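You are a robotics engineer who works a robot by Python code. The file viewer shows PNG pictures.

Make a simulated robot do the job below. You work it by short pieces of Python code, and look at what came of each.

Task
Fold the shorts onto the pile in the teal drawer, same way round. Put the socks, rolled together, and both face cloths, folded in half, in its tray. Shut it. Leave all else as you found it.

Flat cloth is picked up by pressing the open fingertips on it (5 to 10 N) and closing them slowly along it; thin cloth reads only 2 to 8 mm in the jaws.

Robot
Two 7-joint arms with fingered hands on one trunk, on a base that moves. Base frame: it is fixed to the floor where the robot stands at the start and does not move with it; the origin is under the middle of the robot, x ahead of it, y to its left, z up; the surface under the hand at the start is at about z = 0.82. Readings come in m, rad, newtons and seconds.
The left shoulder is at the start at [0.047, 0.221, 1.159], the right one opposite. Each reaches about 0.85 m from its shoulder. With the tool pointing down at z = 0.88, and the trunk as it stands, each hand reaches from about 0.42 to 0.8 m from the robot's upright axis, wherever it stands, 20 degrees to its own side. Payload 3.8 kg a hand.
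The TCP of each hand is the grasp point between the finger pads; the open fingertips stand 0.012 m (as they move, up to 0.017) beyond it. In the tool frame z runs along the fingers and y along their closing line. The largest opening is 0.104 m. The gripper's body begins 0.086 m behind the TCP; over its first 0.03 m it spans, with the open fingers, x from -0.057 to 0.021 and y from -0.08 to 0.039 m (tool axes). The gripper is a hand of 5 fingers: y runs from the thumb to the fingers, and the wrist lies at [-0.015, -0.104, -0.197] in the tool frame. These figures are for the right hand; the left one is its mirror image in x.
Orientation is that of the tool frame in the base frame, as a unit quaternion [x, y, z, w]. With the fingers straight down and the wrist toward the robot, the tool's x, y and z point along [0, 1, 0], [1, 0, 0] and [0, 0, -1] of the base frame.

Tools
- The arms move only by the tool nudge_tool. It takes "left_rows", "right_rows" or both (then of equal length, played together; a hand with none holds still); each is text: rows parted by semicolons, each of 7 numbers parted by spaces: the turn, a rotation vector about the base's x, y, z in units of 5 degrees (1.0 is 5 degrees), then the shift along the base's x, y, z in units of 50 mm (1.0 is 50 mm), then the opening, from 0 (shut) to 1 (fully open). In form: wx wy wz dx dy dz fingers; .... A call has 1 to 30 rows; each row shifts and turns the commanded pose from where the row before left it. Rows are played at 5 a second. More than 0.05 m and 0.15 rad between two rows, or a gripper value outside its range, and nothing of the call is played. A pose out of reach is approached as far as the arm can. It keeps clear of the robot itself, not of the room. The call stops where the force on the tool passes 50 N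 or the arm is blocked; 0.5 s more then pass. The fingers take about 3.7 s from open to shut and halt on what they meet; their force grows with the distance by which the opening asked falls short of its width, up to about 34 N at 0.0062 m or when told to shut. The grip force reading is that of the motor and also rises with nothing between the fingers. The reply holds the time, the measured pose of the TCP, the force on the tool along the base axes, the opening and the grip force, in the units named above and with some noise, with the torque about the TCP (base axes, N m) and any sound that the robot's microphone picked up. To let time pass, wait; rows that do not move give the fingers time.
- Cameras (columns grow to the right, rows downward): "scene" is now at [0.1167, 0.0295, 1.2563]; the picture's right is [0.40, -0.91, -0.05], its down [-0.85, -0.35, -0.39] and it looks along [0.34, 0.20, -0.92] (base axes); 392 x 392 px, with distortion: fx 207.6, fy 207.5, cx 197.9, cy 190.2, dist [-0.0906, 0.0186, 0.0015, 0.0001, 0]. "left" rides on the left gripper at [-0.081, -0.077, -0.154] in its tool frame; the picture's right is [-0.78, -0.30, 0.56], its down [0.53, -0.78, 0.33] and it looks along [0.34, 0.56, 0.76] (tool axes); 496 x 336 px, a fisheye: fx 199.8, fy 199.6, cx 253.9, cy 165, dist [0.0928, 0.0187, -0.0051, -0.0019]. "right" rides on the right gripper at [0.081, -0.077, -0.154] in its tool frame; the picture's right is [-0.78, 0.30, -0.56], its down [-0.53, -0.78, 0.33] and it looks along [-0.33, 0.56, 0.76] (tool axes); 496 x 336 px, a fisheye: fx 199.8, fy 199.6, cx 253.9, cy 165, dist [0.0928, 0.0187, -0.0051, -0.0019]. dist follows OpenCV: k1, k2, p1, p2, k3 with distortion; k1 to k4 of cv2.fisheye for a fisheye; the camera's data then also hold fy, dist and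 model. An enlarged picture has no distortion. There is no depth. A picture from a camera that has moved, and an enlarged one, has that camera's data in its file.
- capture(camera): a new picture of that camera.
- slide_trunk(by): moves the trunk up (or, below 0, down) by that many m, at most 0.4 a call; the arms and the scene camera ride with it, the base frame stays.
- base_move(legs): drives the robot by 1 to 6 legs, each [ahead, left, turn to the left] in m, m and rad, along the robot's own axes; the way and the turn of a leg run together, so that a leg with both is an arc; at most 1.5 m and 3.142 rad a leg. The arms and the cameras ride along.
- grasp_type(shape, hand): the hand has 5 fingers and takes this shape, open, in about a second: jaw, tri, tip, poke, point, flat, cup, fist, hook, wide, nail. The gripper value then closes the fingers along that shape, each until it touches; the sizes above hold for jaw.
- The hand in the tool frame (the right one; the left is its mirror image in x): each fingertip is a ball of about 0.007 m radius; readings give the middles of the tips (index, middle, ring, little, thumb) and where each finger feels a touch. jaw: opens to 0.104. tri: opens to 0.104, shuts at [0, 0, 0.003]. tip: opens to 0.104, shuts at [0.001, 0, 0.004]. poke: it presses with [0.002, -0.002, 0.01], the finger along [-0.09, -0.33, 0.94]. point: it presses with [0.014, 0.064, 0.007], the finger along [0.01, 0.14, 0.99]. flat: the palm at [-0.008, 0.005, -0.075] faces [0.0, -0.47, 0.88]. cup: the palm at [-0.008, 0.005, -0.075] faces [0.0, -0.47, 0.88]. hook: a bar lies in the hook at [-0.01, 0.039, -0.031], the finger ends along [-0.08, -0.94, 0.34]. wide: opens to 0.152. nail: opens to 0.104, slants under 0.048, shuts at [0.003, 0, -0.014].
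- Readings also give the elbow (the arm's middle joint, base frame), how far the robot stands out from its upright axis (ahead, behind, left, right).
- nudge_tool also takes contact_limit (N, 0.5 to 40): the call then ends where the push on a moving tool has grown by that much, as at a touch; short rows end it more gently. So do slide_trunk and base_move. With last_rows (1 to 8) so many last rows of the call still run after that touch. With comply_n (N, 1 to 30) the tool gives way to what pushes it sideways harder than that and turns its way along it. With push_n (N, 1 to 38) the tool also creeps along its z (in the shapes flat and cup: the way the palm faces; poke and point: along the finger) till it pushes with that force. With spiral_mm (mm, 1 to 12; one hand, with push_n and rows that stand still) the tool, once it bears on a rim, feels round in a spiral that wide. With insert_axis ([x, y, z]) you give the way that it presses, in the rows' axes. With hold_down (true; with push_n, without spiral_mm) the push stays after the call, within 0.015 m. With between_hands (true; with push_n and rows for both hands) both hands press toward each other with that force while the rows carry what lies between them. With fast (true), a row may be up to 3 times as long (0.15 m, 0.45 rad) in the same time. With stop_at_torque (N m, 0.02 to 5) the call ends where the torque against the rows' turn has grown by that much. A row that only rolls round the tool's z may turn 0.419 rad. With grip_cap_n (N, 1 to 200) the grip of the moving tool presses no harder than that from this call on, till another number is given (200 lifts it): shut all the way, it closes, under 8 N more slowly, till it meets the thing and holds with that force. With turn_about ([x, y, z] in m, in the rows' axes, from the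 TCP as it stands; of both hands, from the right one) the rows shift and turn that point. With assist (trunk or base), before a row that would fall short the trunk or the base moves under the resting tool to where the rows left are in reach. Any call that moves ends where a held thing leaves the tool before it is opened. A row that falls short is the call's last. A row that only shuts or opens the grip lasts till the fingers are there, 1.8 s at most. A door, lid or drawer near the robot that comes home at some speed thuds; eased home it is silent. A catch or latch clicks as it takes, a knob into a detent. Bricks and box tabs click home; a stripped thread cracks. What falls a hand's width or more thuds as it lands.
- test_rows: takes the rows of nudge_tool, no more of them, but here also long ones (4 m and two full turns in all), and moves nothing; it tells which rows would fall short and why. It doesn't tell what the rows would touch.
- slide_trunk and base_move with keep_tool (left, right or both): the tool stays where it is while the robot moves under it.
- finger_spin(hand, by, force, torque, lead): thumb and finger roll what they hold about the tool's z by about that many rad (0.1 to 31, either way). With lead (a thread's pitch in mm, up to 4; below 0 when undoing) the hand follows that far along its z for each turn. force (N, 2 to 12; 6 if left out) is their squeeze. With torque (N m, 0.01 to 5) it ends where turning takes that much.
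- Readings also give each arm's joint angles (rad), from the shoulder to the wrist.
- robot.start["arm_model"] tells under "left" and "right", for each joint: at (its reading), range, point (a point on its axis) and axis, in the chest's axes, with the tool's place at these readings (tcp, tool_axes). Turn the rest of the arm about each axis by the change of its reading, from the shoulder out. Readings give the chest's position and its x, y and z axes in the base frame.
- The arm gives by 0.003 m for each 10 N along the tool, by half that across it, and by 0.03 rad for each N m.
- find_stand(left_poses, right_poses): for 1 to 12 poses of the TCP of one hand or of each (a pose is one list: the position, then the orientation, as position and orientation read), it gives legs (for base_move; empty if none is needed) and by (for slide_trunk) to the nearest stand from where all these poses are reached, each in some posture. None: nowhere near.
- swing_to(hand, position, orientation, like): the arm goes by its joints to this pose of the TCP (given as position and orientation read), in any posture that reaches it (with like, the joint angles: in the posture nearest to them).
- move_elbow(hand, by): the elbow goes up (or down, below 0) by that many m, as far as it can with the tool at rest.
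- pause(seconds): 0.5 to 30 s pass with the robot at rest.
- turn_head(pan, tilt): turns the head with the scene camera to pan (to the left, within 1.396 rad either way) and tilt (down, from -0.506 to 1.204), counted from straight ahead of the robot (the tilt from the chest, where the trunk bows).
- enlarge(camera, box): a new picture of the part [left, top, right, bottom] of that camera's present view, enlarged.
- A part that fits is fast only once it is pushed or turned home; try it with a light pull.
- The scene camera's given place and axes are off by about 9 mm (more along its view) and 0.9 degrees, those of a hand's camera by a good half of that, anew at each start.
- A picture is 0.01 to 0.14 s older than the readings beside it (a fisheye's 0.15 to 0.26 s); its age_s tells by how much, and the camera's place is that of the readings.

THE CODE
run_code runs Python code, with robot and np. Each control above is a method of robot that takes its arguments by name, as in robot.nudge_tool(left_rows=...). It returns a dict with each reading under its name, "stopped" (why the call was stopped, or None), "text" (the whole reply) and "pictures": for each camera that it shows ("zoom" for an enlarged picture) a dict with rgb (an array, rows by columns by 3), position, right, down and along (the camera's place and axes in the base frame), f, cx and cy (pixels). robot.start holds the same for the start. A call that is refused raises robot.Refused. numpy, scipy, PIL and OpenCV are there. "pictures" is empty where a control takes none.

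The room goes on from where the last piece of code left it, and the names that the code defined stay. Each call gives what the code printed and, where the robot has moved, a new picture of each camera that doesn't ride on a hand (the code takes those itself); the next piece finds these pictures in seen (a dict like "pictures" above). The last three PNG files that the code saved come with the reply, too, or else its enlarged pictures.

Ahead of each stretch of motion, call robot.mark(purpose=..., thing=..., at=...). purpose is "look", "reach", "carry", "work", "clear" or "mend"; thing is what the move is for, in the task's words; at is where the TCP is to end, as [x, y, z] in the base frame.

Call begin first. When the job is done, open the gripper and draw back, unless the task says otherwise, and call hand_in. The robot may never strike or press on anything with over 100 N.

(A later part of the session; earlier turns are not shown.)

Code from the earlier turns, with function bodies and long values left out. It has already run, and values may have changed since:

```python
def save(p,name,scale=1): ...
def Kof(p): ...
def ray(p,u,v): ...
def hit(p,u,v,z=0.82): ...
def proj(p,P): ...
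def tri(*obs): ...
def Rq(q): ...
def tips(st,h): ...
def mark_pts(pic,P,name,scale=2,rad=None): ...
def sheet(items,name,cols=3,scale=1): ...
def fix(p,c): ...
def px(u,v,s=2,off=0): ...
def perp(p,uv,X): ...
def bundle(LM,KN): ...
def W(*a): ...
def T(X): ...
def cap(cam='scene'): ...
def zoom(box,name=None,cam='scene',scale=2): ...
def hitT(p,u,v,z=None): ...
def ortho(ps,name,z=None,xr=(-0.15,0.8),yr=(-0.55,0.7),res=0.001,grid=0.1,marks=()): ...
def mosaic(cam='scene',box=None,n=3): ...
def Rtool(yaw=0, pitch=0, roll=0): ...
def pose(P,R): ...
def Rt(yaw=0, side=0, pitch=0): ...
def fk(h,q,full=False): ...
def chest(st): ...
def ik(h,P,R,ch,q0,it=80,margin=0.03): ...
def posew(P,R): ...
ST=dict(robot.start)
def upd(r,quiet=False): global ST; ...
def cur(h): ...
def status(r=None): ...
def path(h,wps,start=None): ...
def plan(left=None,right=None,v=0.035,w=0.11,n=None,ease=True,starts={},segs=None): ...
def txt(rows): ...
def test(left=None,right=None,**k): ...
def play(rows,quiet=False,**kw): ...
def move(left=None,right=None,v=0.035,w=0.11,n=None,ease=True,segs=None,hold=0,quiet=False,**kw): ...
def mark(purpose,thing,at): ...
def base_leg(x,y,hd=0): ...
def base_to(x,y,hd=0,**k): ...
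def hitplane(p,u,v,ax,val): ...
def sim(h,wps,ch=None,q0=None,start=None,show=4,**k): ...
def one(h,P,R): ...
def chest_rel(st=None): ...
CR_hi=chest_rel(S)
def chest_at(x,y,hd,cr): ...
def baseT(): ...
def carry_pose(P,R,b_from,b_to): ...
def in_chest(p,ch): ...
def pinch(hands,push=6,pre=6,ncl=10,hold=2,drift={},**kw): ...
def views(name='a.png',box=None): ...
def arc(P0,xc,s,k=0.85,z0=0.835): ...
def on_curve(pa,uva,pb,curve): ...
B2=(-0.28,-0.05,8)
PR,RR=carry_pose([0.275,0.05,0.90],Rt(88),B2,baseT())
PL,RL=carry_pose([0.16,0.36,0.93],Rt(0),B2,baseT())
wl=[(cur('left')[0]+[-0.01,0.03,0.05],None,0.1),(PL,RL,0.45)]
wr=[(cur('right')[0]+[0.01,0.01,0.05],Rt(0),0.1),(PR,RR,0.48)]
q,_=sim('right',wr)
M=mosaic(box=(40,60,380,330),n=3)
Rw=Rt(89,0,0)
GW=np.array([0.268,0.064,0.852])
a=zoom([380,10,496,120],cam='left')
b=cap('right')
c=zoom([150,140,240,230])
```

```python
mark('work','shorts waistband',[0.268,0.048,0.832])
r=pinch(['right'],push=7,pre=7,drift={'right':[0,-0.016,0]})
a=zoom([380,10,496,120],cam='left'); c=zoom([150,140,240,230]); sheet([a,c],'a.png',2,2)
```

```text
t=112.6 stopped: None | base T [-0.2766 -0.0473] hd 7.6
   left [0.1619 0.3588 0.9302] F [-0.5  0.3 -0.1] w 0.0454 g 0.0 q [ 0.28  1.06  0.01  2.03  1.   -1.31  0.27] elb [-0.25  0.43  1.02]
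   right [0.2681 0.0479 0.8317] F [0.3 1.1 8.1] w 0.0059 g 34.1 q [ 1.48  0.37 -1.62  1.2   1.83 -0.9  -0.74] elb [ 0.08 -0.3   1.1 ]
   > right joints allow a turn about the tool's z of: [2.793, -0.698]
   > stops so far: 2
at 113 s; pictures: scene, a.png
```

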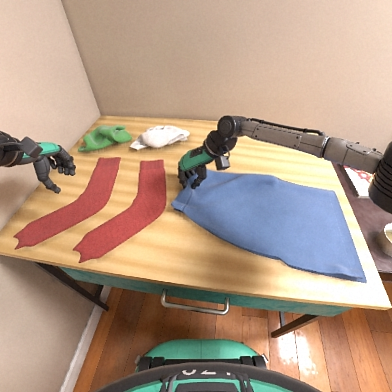

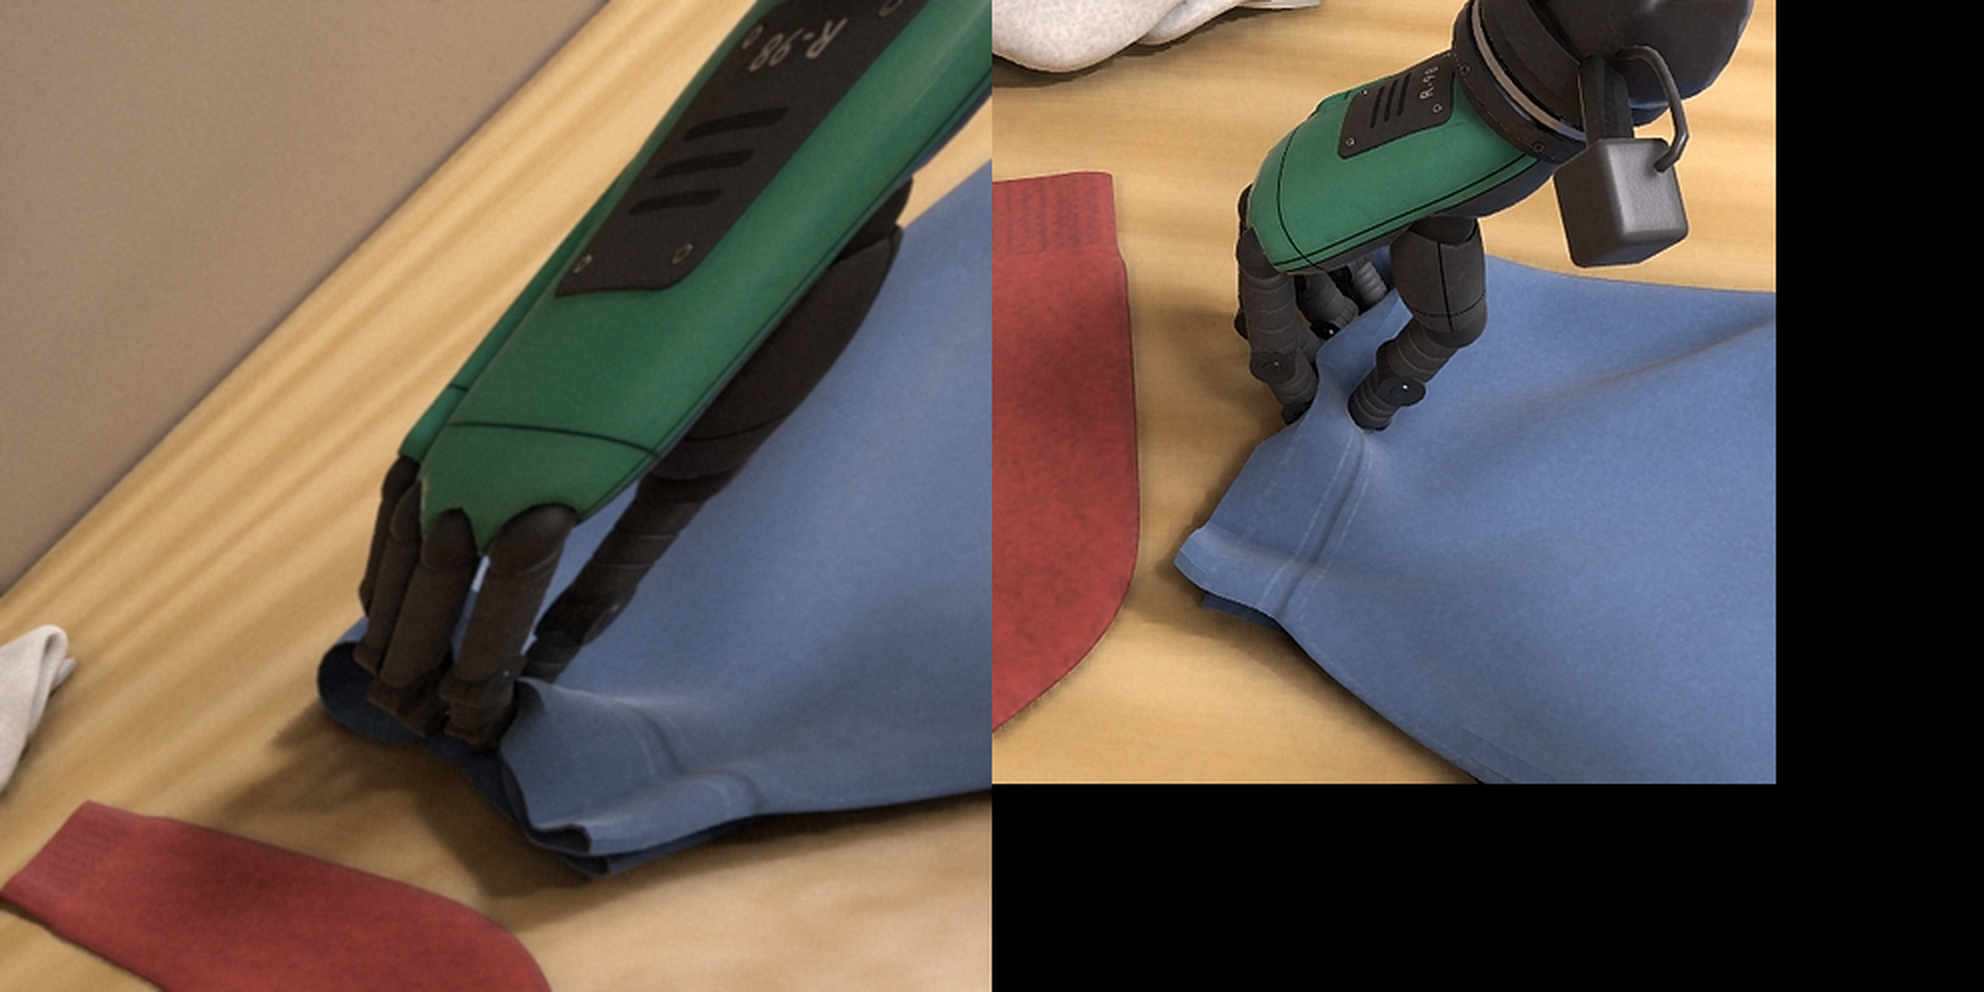

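```python
r=move(right=[([0.268,0.04,0.875],Rt(89))],v=0.015)
a=zoom([370,0,496,126],cam='left'); c=zoom([150,130,240,220]); sheet([a,c],'a.png',2,2)
```

```text
t=115.2 stopped: None | base T [-0.2766 -0.0473] hd 7.7
   left [0.1625 0.3589 0.93  ] F [-0.4  0.2 -0.2] w 0.0454 g 0.1 q [ 0.28  1.06  0.01  2.03  1.   -1.31  0.27] elb [-0.25  0.43  1.02]
   right [0.2671 0.0385 0.8701] F [-0.4  0.  -0.6] w 0.0011 g 34.0 q [ 1.52  0.44 -1.57  1.3   1.84 -0.93 -0.71] elb [ 0.08 -0.32  1.11]
   > right joints allow a turn about the tool's z of: [3.142, -0.873]
   > stops so far: 2
at 115 s; pictures: scene, a.png
```

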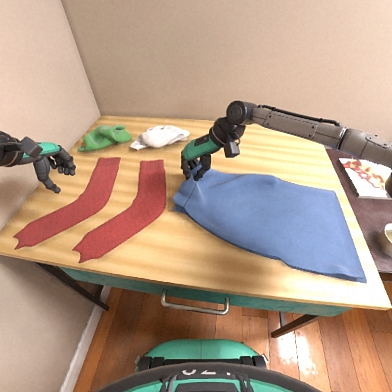

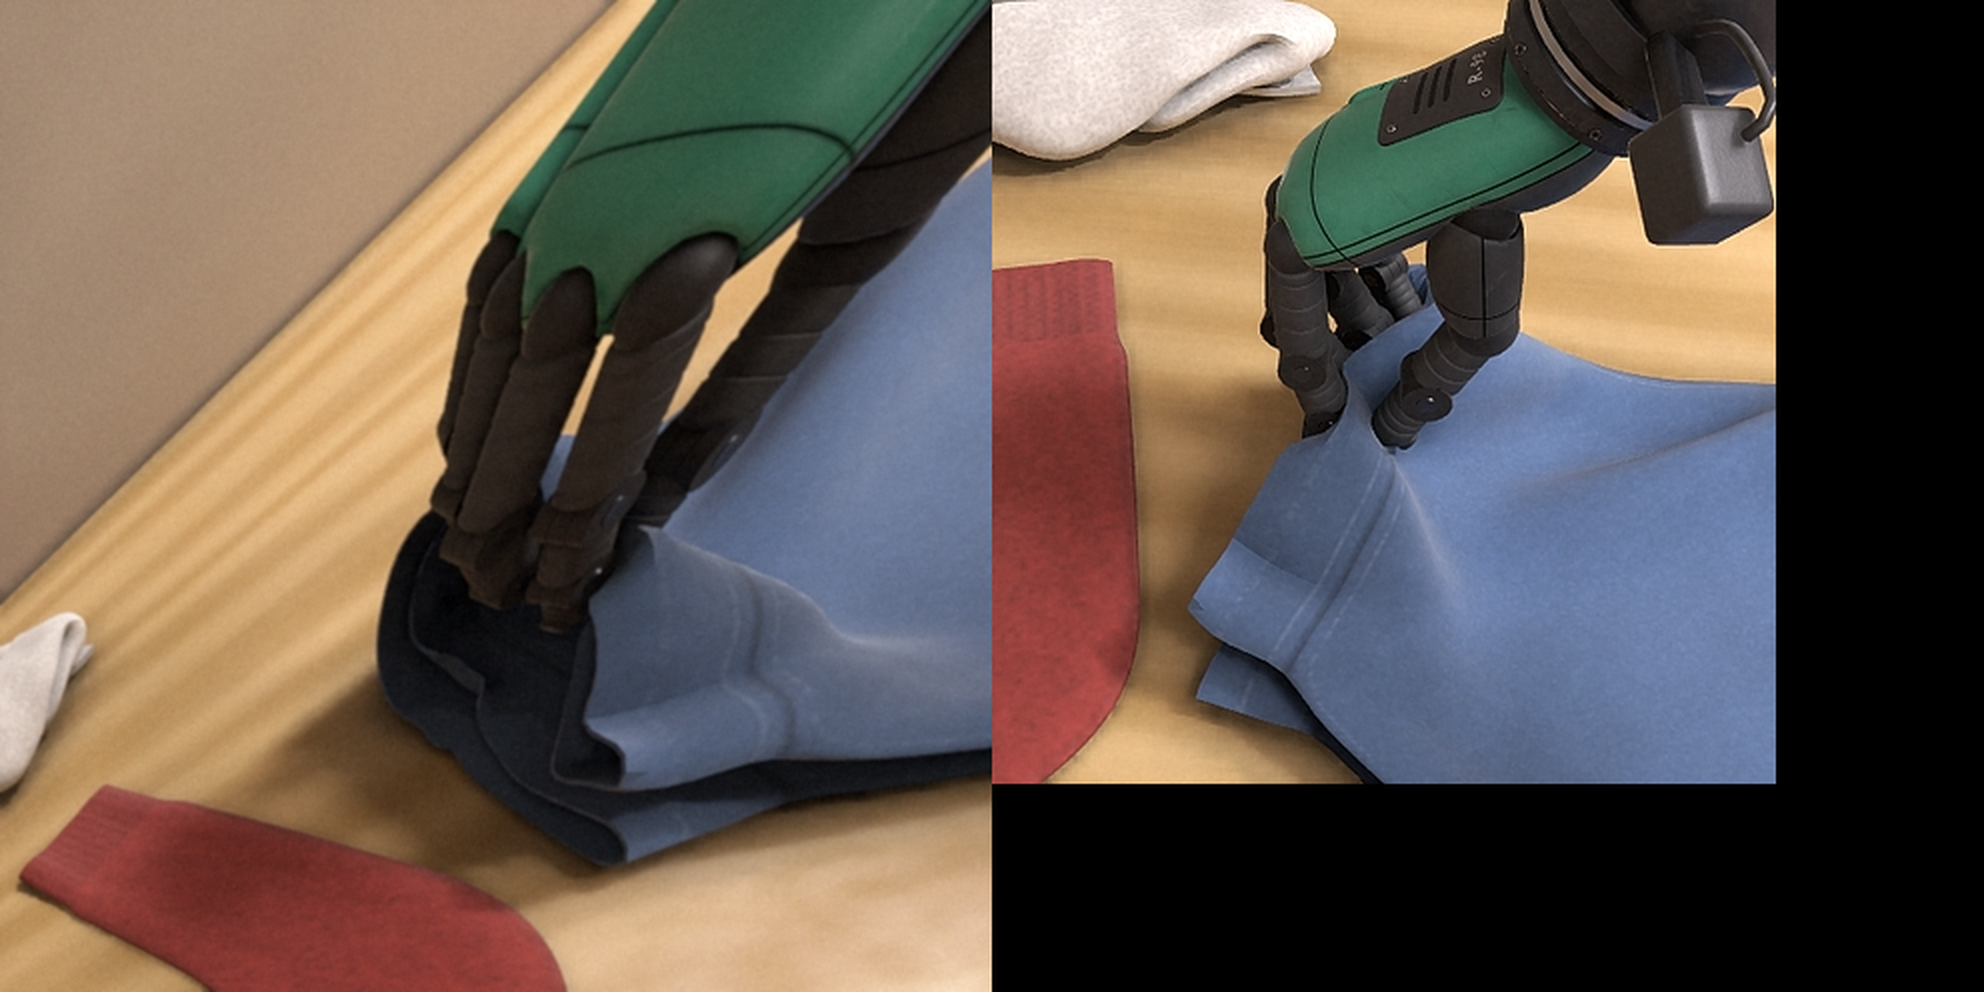

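```python
mark('mend','shorts waistband',[0.265,0.035,0.855])
r=move(right=[([0.267,0.052,0.846],Rt(89),0.0),([0.267,0.058,0.846],None,0.25),([0.265,0.05,0.866],None,0.54)],segs=[3,4,4])
a=zoom([370,0,496,126],cam='left'); c=zoom([150,130,240,220]); sheet([a,c],'a.png',2,2); b=cap('right'); ortho(b,'c.png',z=0.828,xr=(0.05,0.45),yr=(-0.2,0.25),res=0.0006)
```

```text
t=118.6 stopped: None | base T [-0.2766 -0.0473] hd 7.7
   left [0.1624 0.3589 0.9299] F [-0.3  0.3  0.2] w 0.0454 g 0.0 q [ 0.28  1.06  0.01  2.03  1.   -1.31  0.27] elb [-0.25  0.43  1.02]
   right [0.2652 0.0502 0.8653] F [ 0.   0.1 -0.3] w 0.0538 g 0.0 q [ 1.52  0.42 -1.58  1.29  1.83 -0.9  -0.7 ] elb [ 0.08 -0.32  1.11]
   > right joints allow a turn about the tool's z of: [2.967, -0.873]
   > stops so far: 2
at 119 s; pictures: scene, a.png, c.png
```

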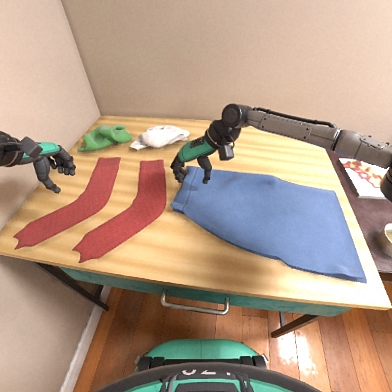

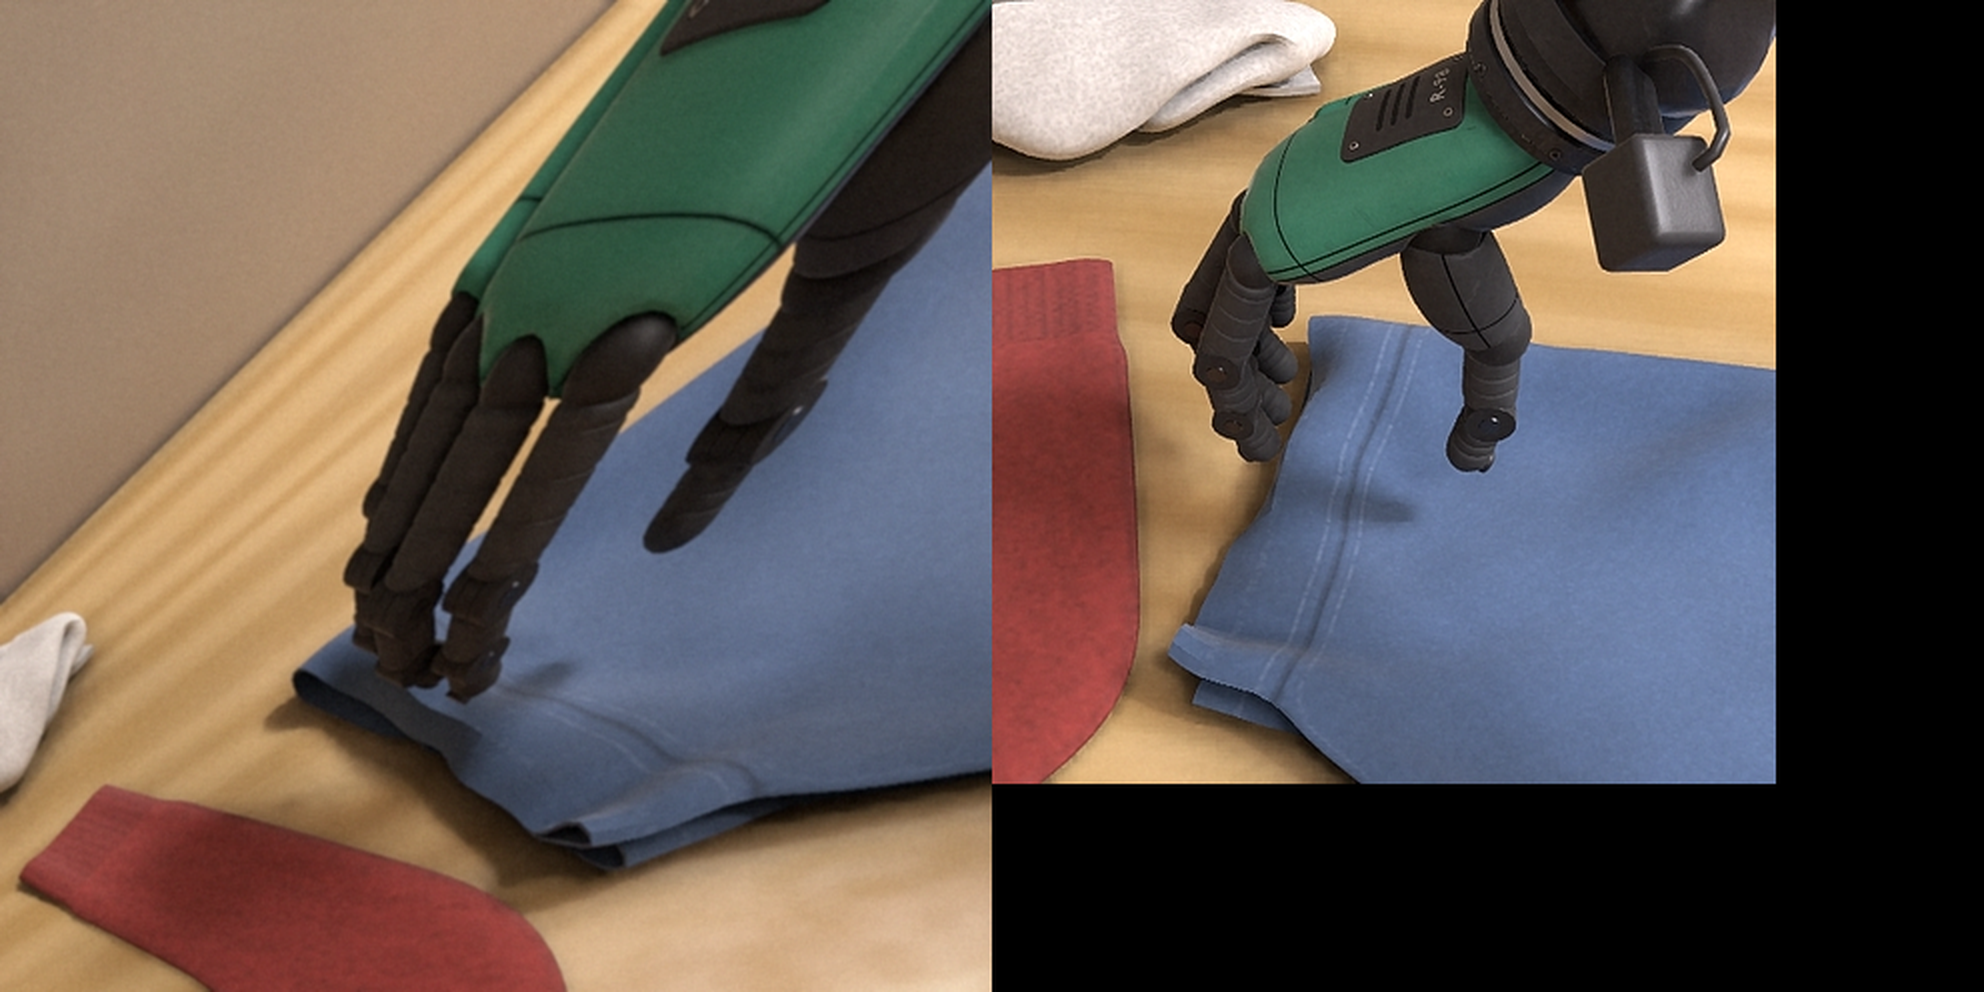

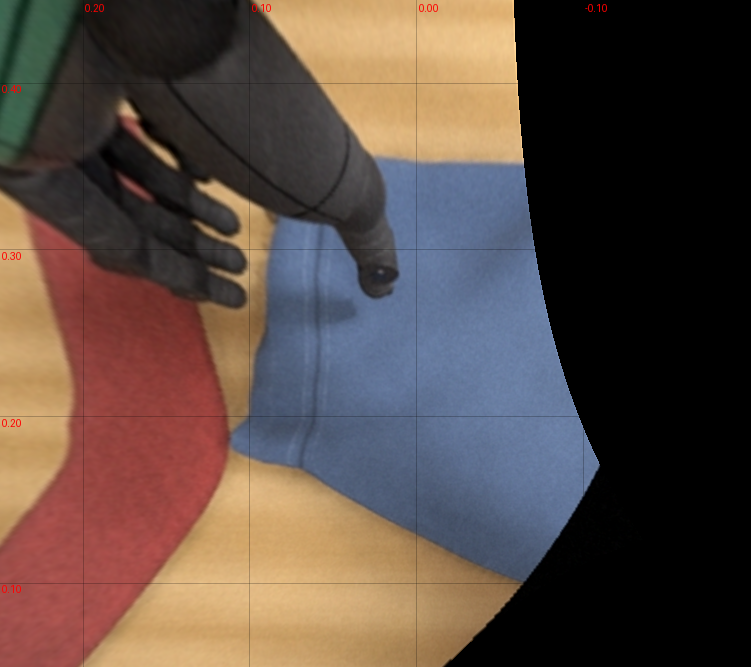

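```python
r=move(right=[([0.256,0.035,0.848],Rt(89),0.56)],v=0.012,quiet=True)
r=pinch(['right'],push=9,pre=5,ncl=12,drift={'right':[0,-0.01,0]})
a=zoom([370,0,496,126],cam='left'); c=zoom([150,130,240,220]); sheet([a,c],'a.png',2,2)
P=cur('right')[0]
mark('work','shorts waistband',P+[0,-0.008,0.045])
r=move(right=[(P+[0,-0.008,0.045],Rt(89))],v=0.015)
a=zoom([370,0,496,126],cam='left'); c=zoom([150,130,240,220]); sheet([a,c],'b.png',2,2)
```

```text
t=126.5 stopped: None | base T [-0.2766 -0.0473] hd 7.6
   left [0.1621 0.3589 0.9303] F [-0.2  0.2 -0.1] w 0.0454 g 0.1 q [ 0.28  1.06  0.01  2.03  1.   -1.31  0.27] elb [-0.25  0.43  1.02]
   right [0.2572 0.027  0.8343] F [ 1.9  1.8 10.3] w 0.0078 g 33.9 q [ 1.45  0.49 -1.58  1.35  1.8  -0.86 -0.72] elb [ 0.07 -0.34  1.09]
   > right joints allow a turn about the tool's z of: [3.316, -1.047]
   > stops so far: 2
t=128.0 stopped: None | base T [-0.2766 -0.0473] hd 7.7
   left [0.1623 0.3589 0.93  ] F [-0.3  0.3  0. ] w 0.0454 g 0.1 q [ 0.28  1.06  0.01  2.03  1.   -1.31  0.27] elb [-0.25  0.43  1.02]
   right [0.2563 0.0172 0.8739] F [-0.2  0.  -0.6] w 0.0022 g 34.4 q [ 1.51  0.53 -1.55  1.4   1.81 -0.95 -0.68] elb [ 0.07 -0.35  1.11]
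   > right joints allow a turn about the tool's z of: [3.491, -1.047]
   > stops so far: 2
at 128 s; pictures: scene, a.png, b.png
```

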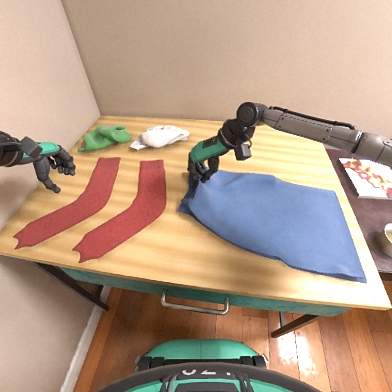

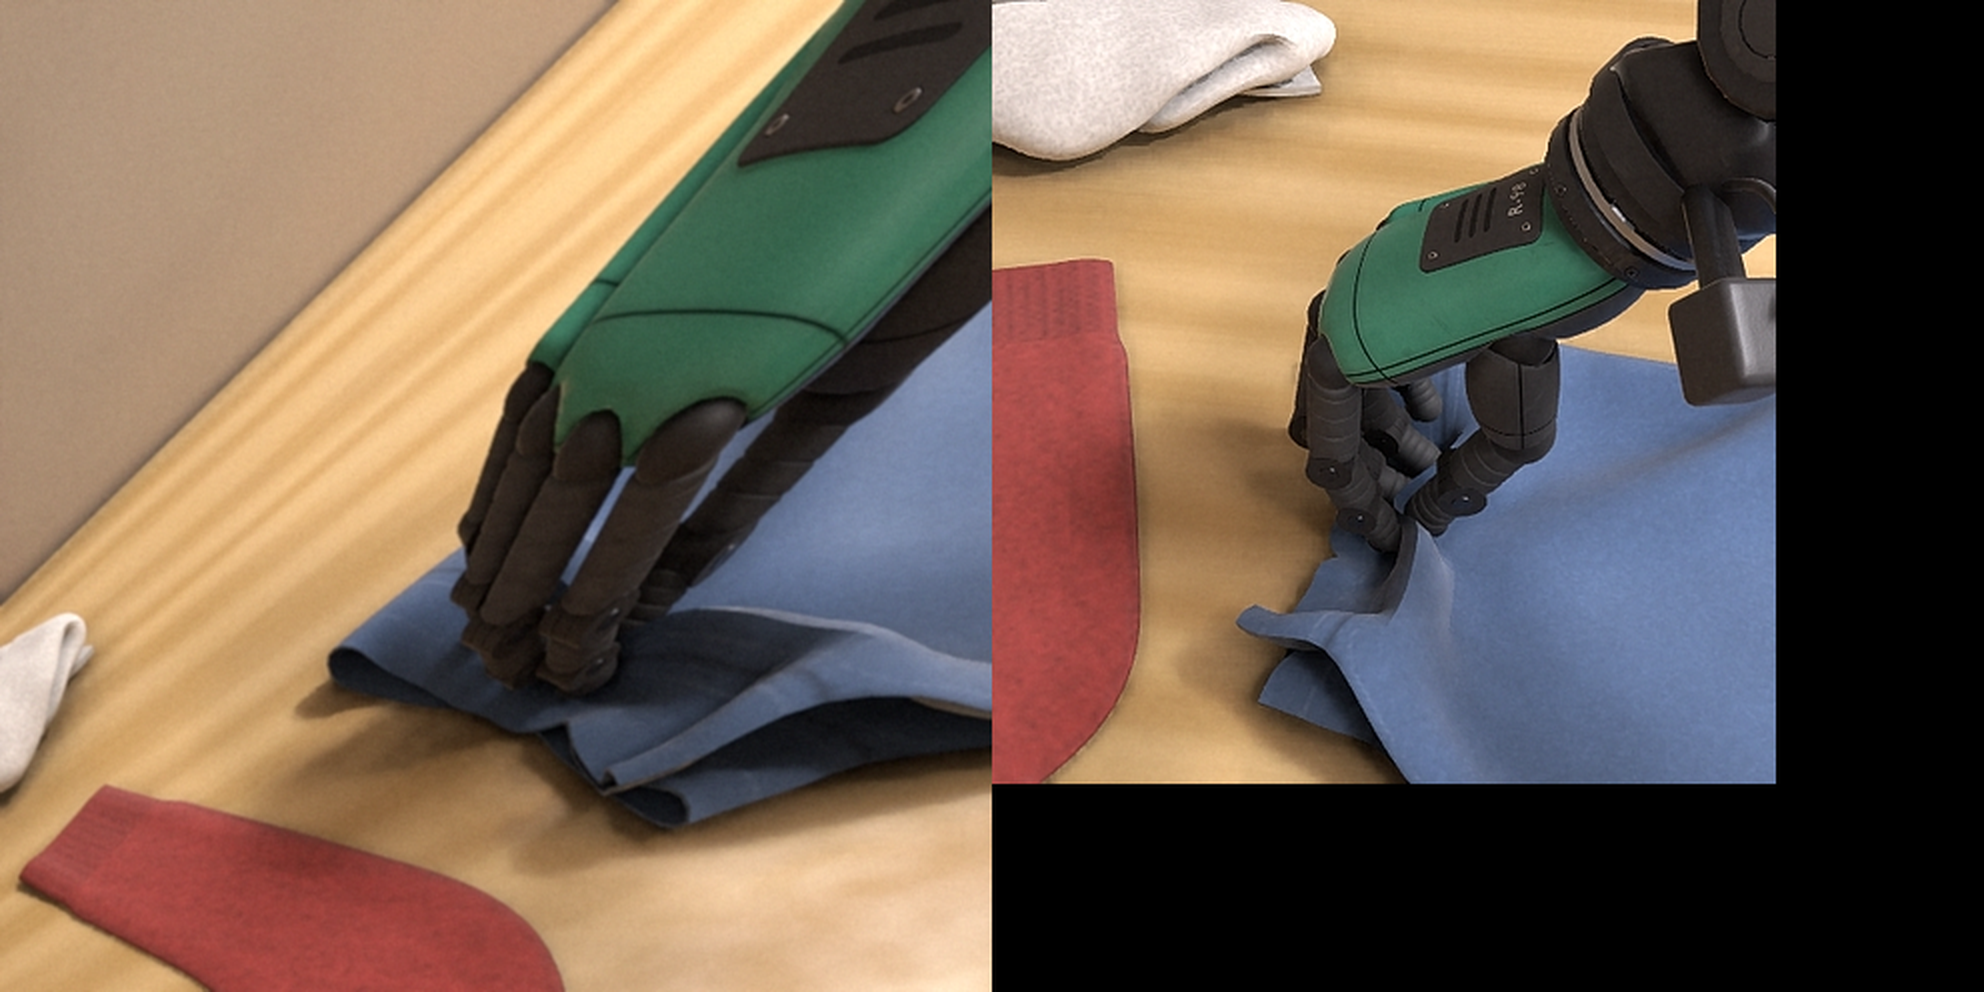

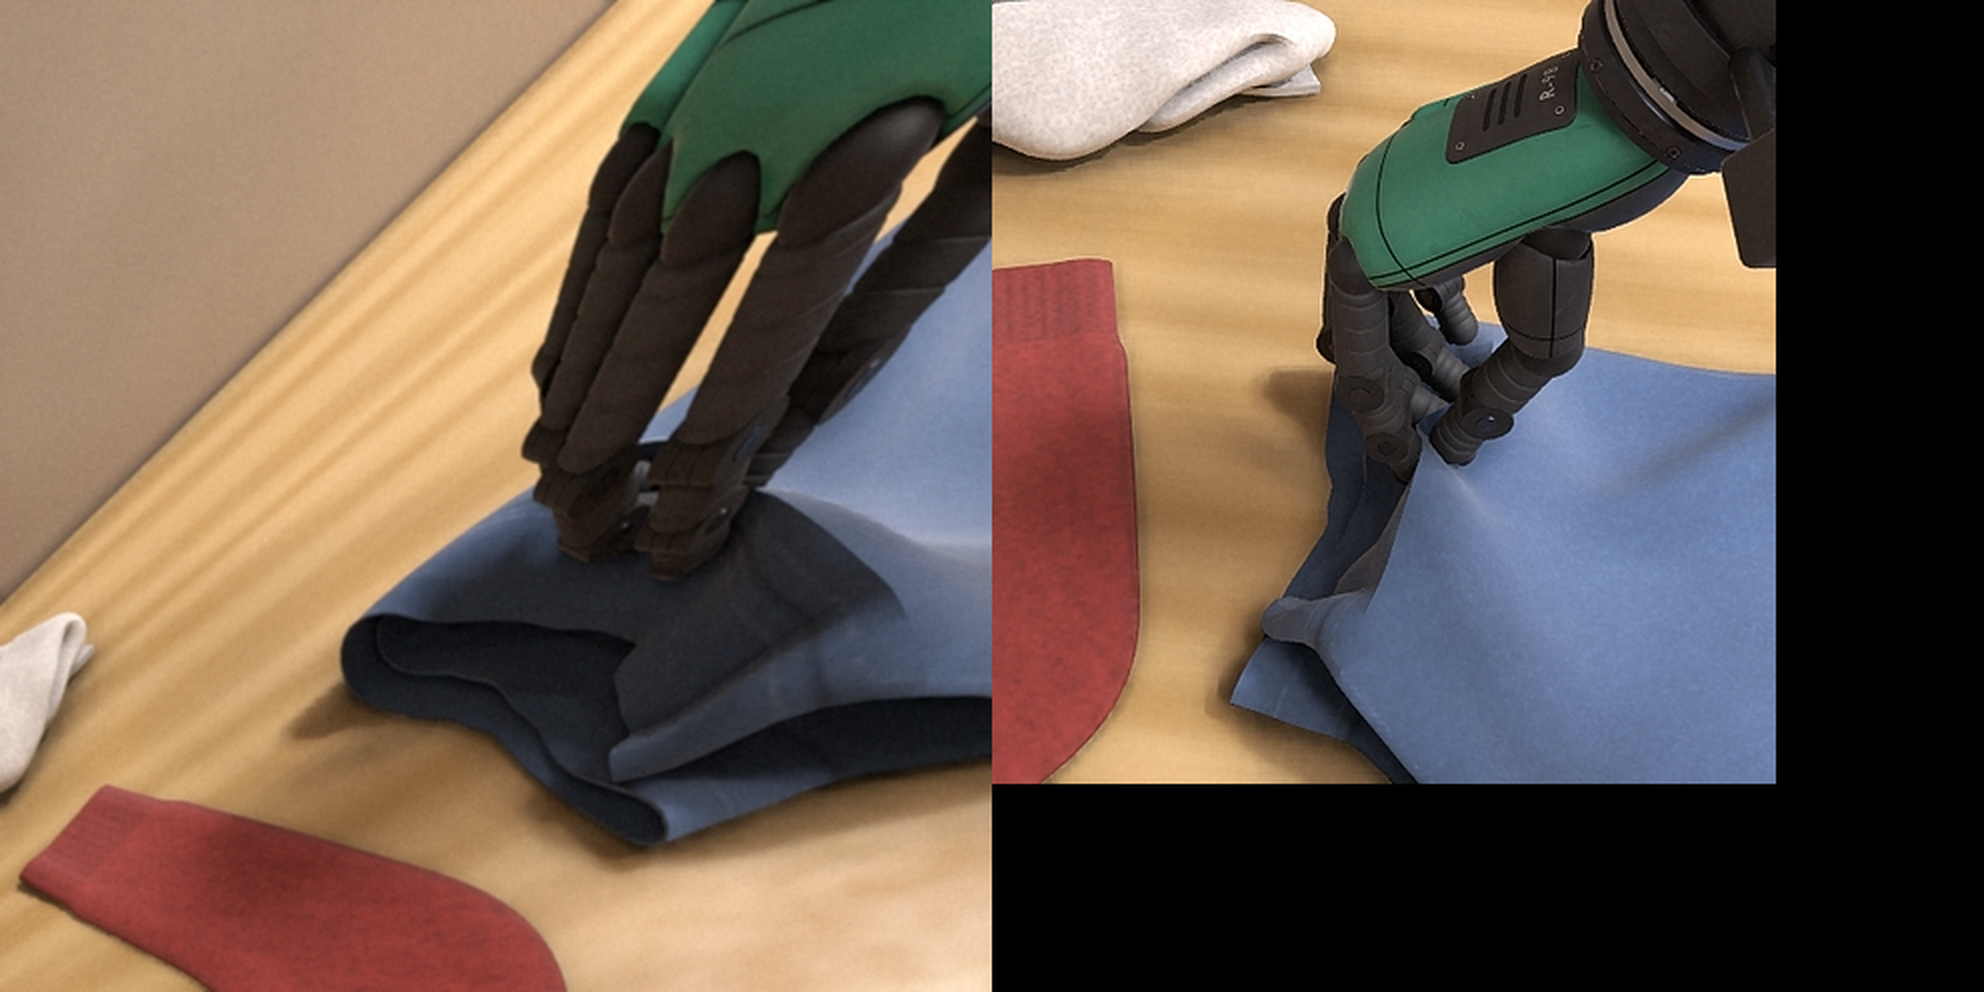

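```python
mark('work','shorts',[0.254,-0.085,0.975])
r=move(right=[([0.255,-0.02,0.93],Rt(89)),([0.254,-0.085,0.975],Rt(89))],v=0.018)
a=cap('left'); c=zoom([150,100,330,280]); sheet([a,c],'a.png',2,2); b=cap('right'); save(b,'b.png',2)
```

```text
t=130.5 stopped: None | base T [-0.2766 -0.0473] hd 7.7
   left [0.1623 0.359  0.9298] F [-0.5  0.5  0.1] w 0.0454 g 0.0 q [ 0.28  1.06  0.01  2.03  1.   -1.31  0.27] elb [-0.25  0.43  1.02]
   right [ 0.2538 -0.085   0.974 ] F [-0.4  0.2 -0.6] w 0.0022 g 33.8 q [ 1.62  0.83 -1.44  1.6   1.94 -1.14 -0.73] elb [ 0.04 -0.43  1.15]
   > right joints allow a turn about the tool's z of: [3.665, -2.269]
   > stops so far: 2
at 131 s; pictures: scene, a.png, b.png
```

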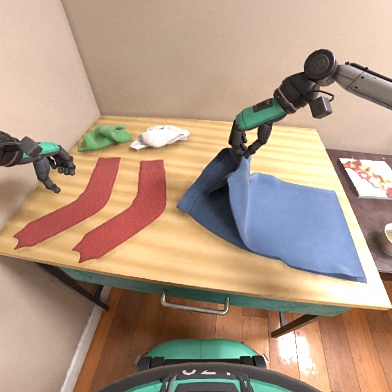

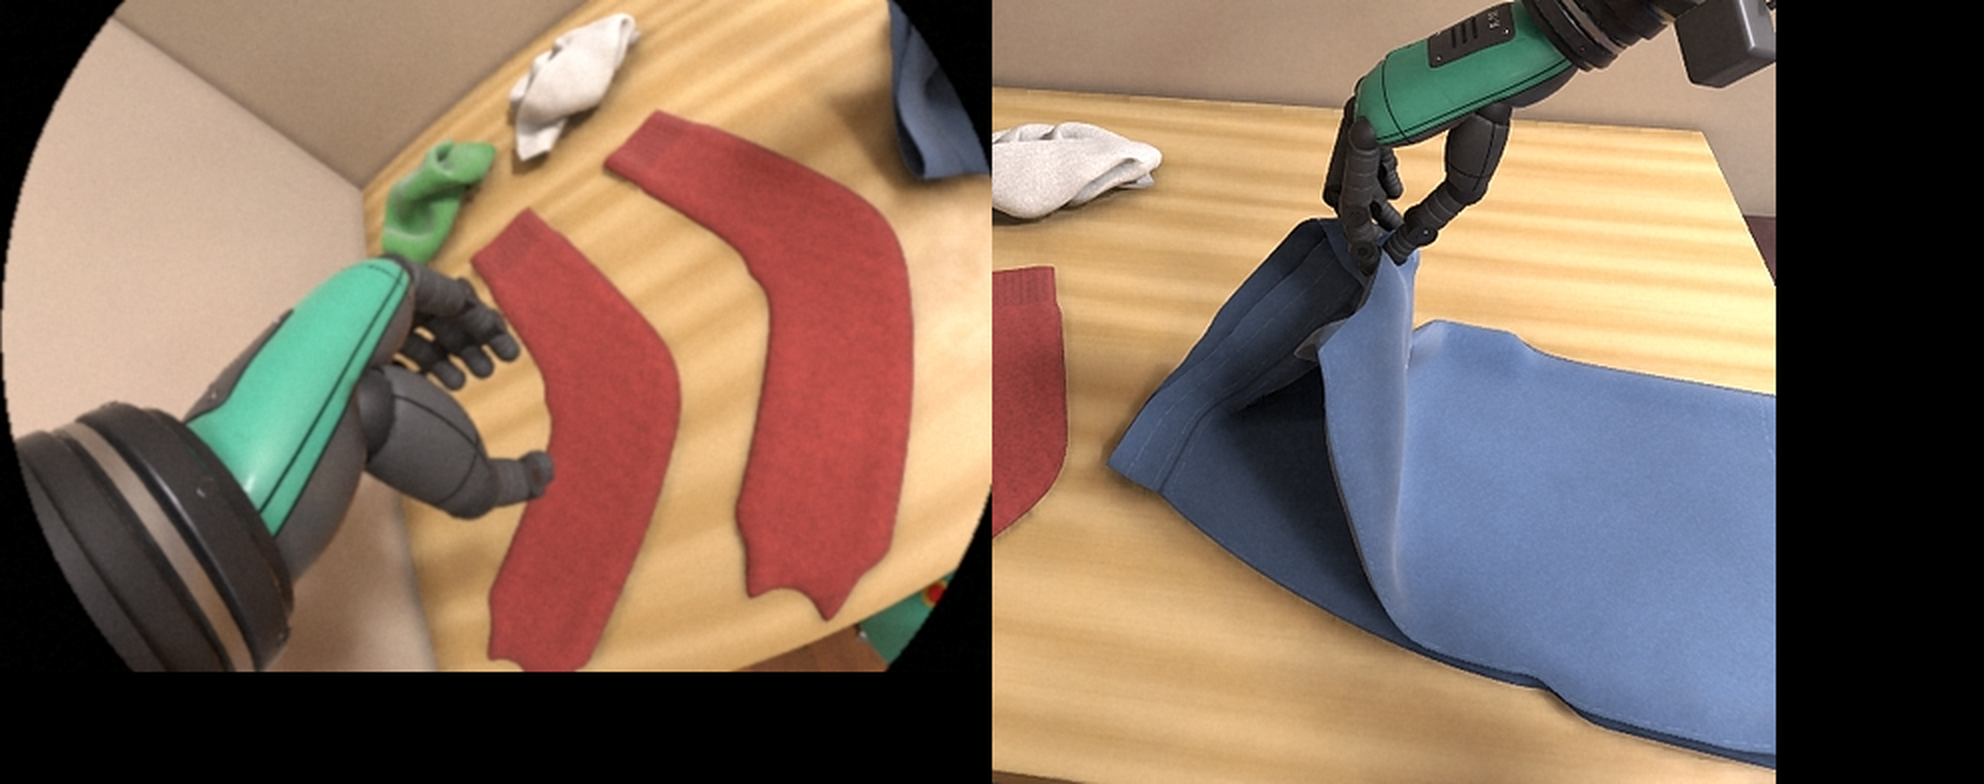

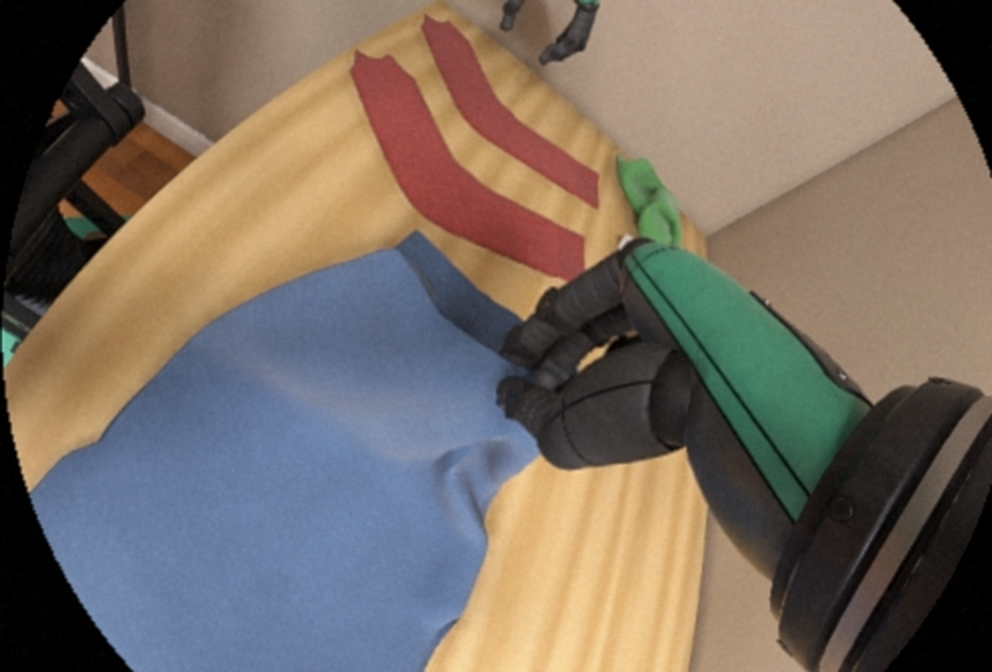

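```python
mark('work','shorts',[0.253,-0.21,0.975])
r=move(right=[([0.254,-0.15,0.99],Rt(89)),([0.253,-0.21,0.975],Rt(89,0,5))],v=0.018)
c=zoom([170,100,350,280]); b=cap('right'); sheet([c,b],'a.png',2,2); c20,b20=c,b
```

```text
t=133.0 stopped: None | base T [-0.2766 -0.0473] hd 7.7
   left [0.1623 0.3589 0.93  ] F [-0.1  0.5  0. ] w 0.0454 g 0.0 q [ 0.28  1.06  0.01  2.03  1.   -1.31  0.27] elb [-0.25  0.43  1.02]
   right [ 0.2536 -0.2103  0.9754] F [-0.4  0.2 -0.8] w 0.0022 g 34.2 q [ 1.56  1.14 -1.39  1.61  2.13 -1.22 -1.04] elb [-0.02 -0.49  1.14]
   > right joints allow a turn about the tool's z of: [3.665, -2.094]
   > stops so far: 2
at 133 s; pictures: scene, a.png
```

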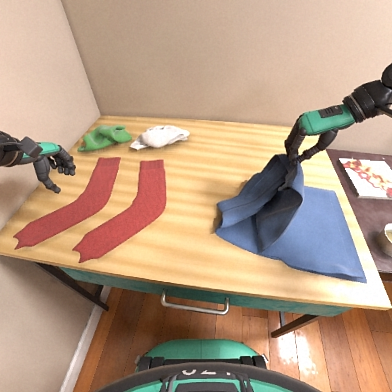

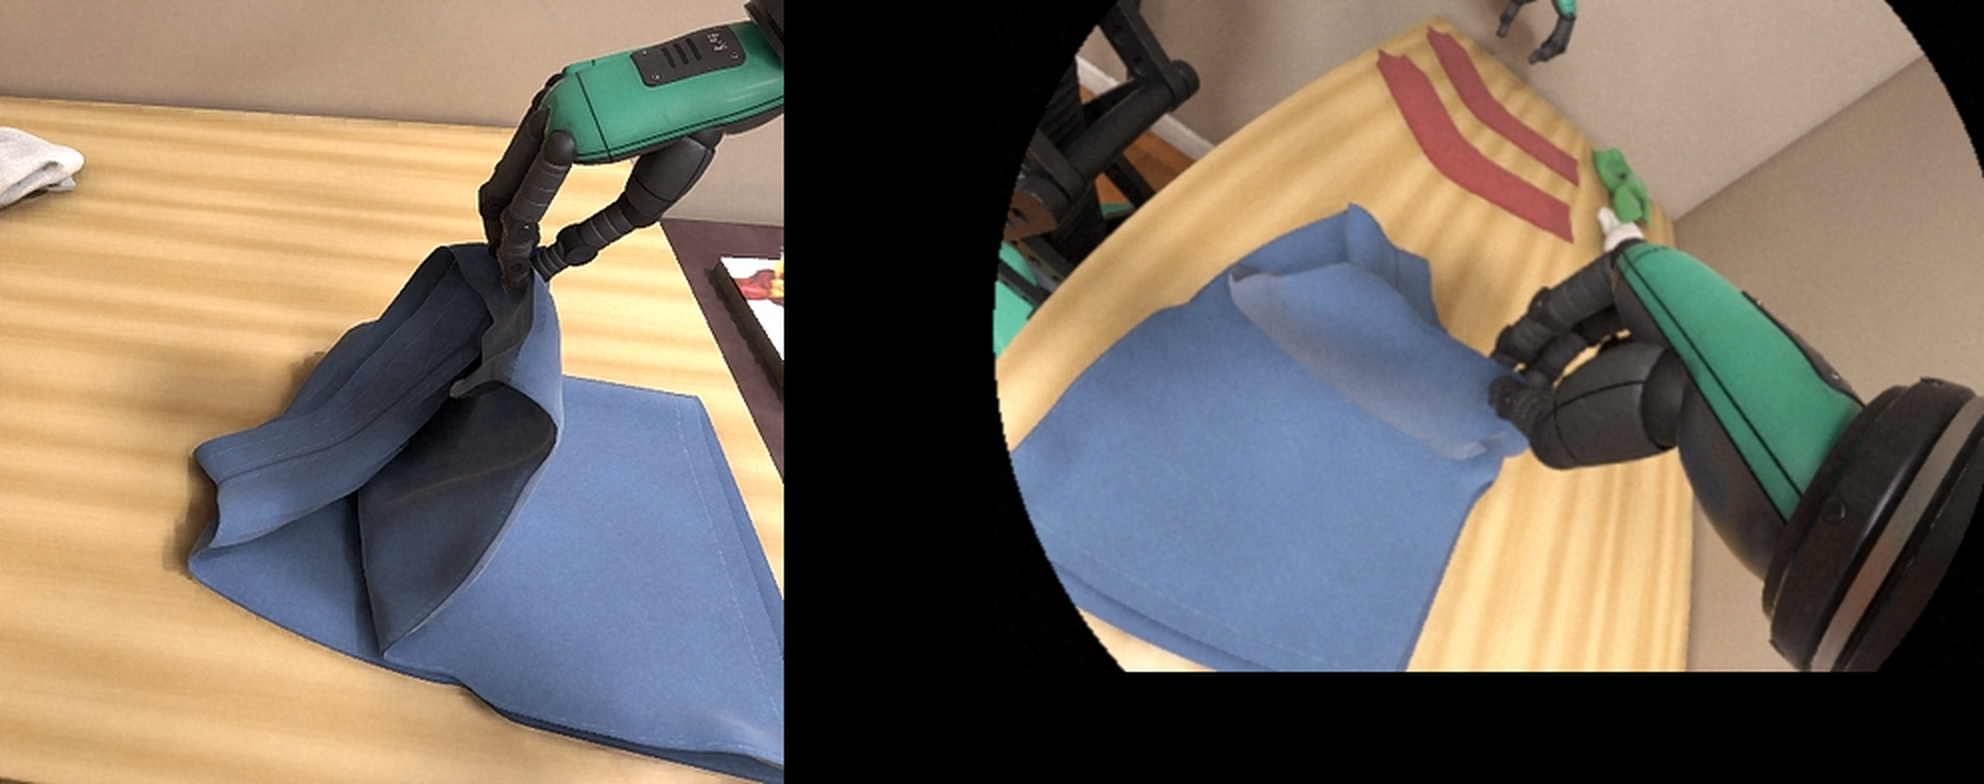

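```python
za=zoom([205,170,285,250]); zb=zoom([140,70,260,190],cam='right'); zl=zoom([400,0,496,100],cam='left'); sheet([za,zb],'a.png',2,2)
print(T(tri((c20,*px(195,452)),(b20,*px(1428,262,2,992)))[0]),tri((c20,*px(195,452)),(b20,*px(1428,262,2,992)))[1])
print(T(tri((c20,*px(190,568)),(b20,*px(1352,205,2,992)))[0]),tri((c20,*px(190,568)),(b20,*px(1352,205,2,992)))[1])
print(T(tri((c20,*px(217,488)),(b20,*px(1398,252,2,992)))[0]),tri((c20,*px(217,488)),(b20,*px(1398,252,2,992)))[1])
print(T(tri((c20,*px(452,393)),(b20,*px(1230,275,2,992)))[0]),tri((c20,*px(452,393)),(b20,*px(1230,275,2,992)))[1])
```

```text
[ 0.214  -0.0288  0.8345] [0.0015, 0.0015]
[ 0.1239 -0.0317  0.841 ] [0.0008, 0.0008]
[ 0.1839 -0.0448  0.8391] [0.0008, 0.0008]
[ 0.1423 -0.1825  0.9596] [0.0382, 0.0382]
at 134 s; pictures: a.png
```

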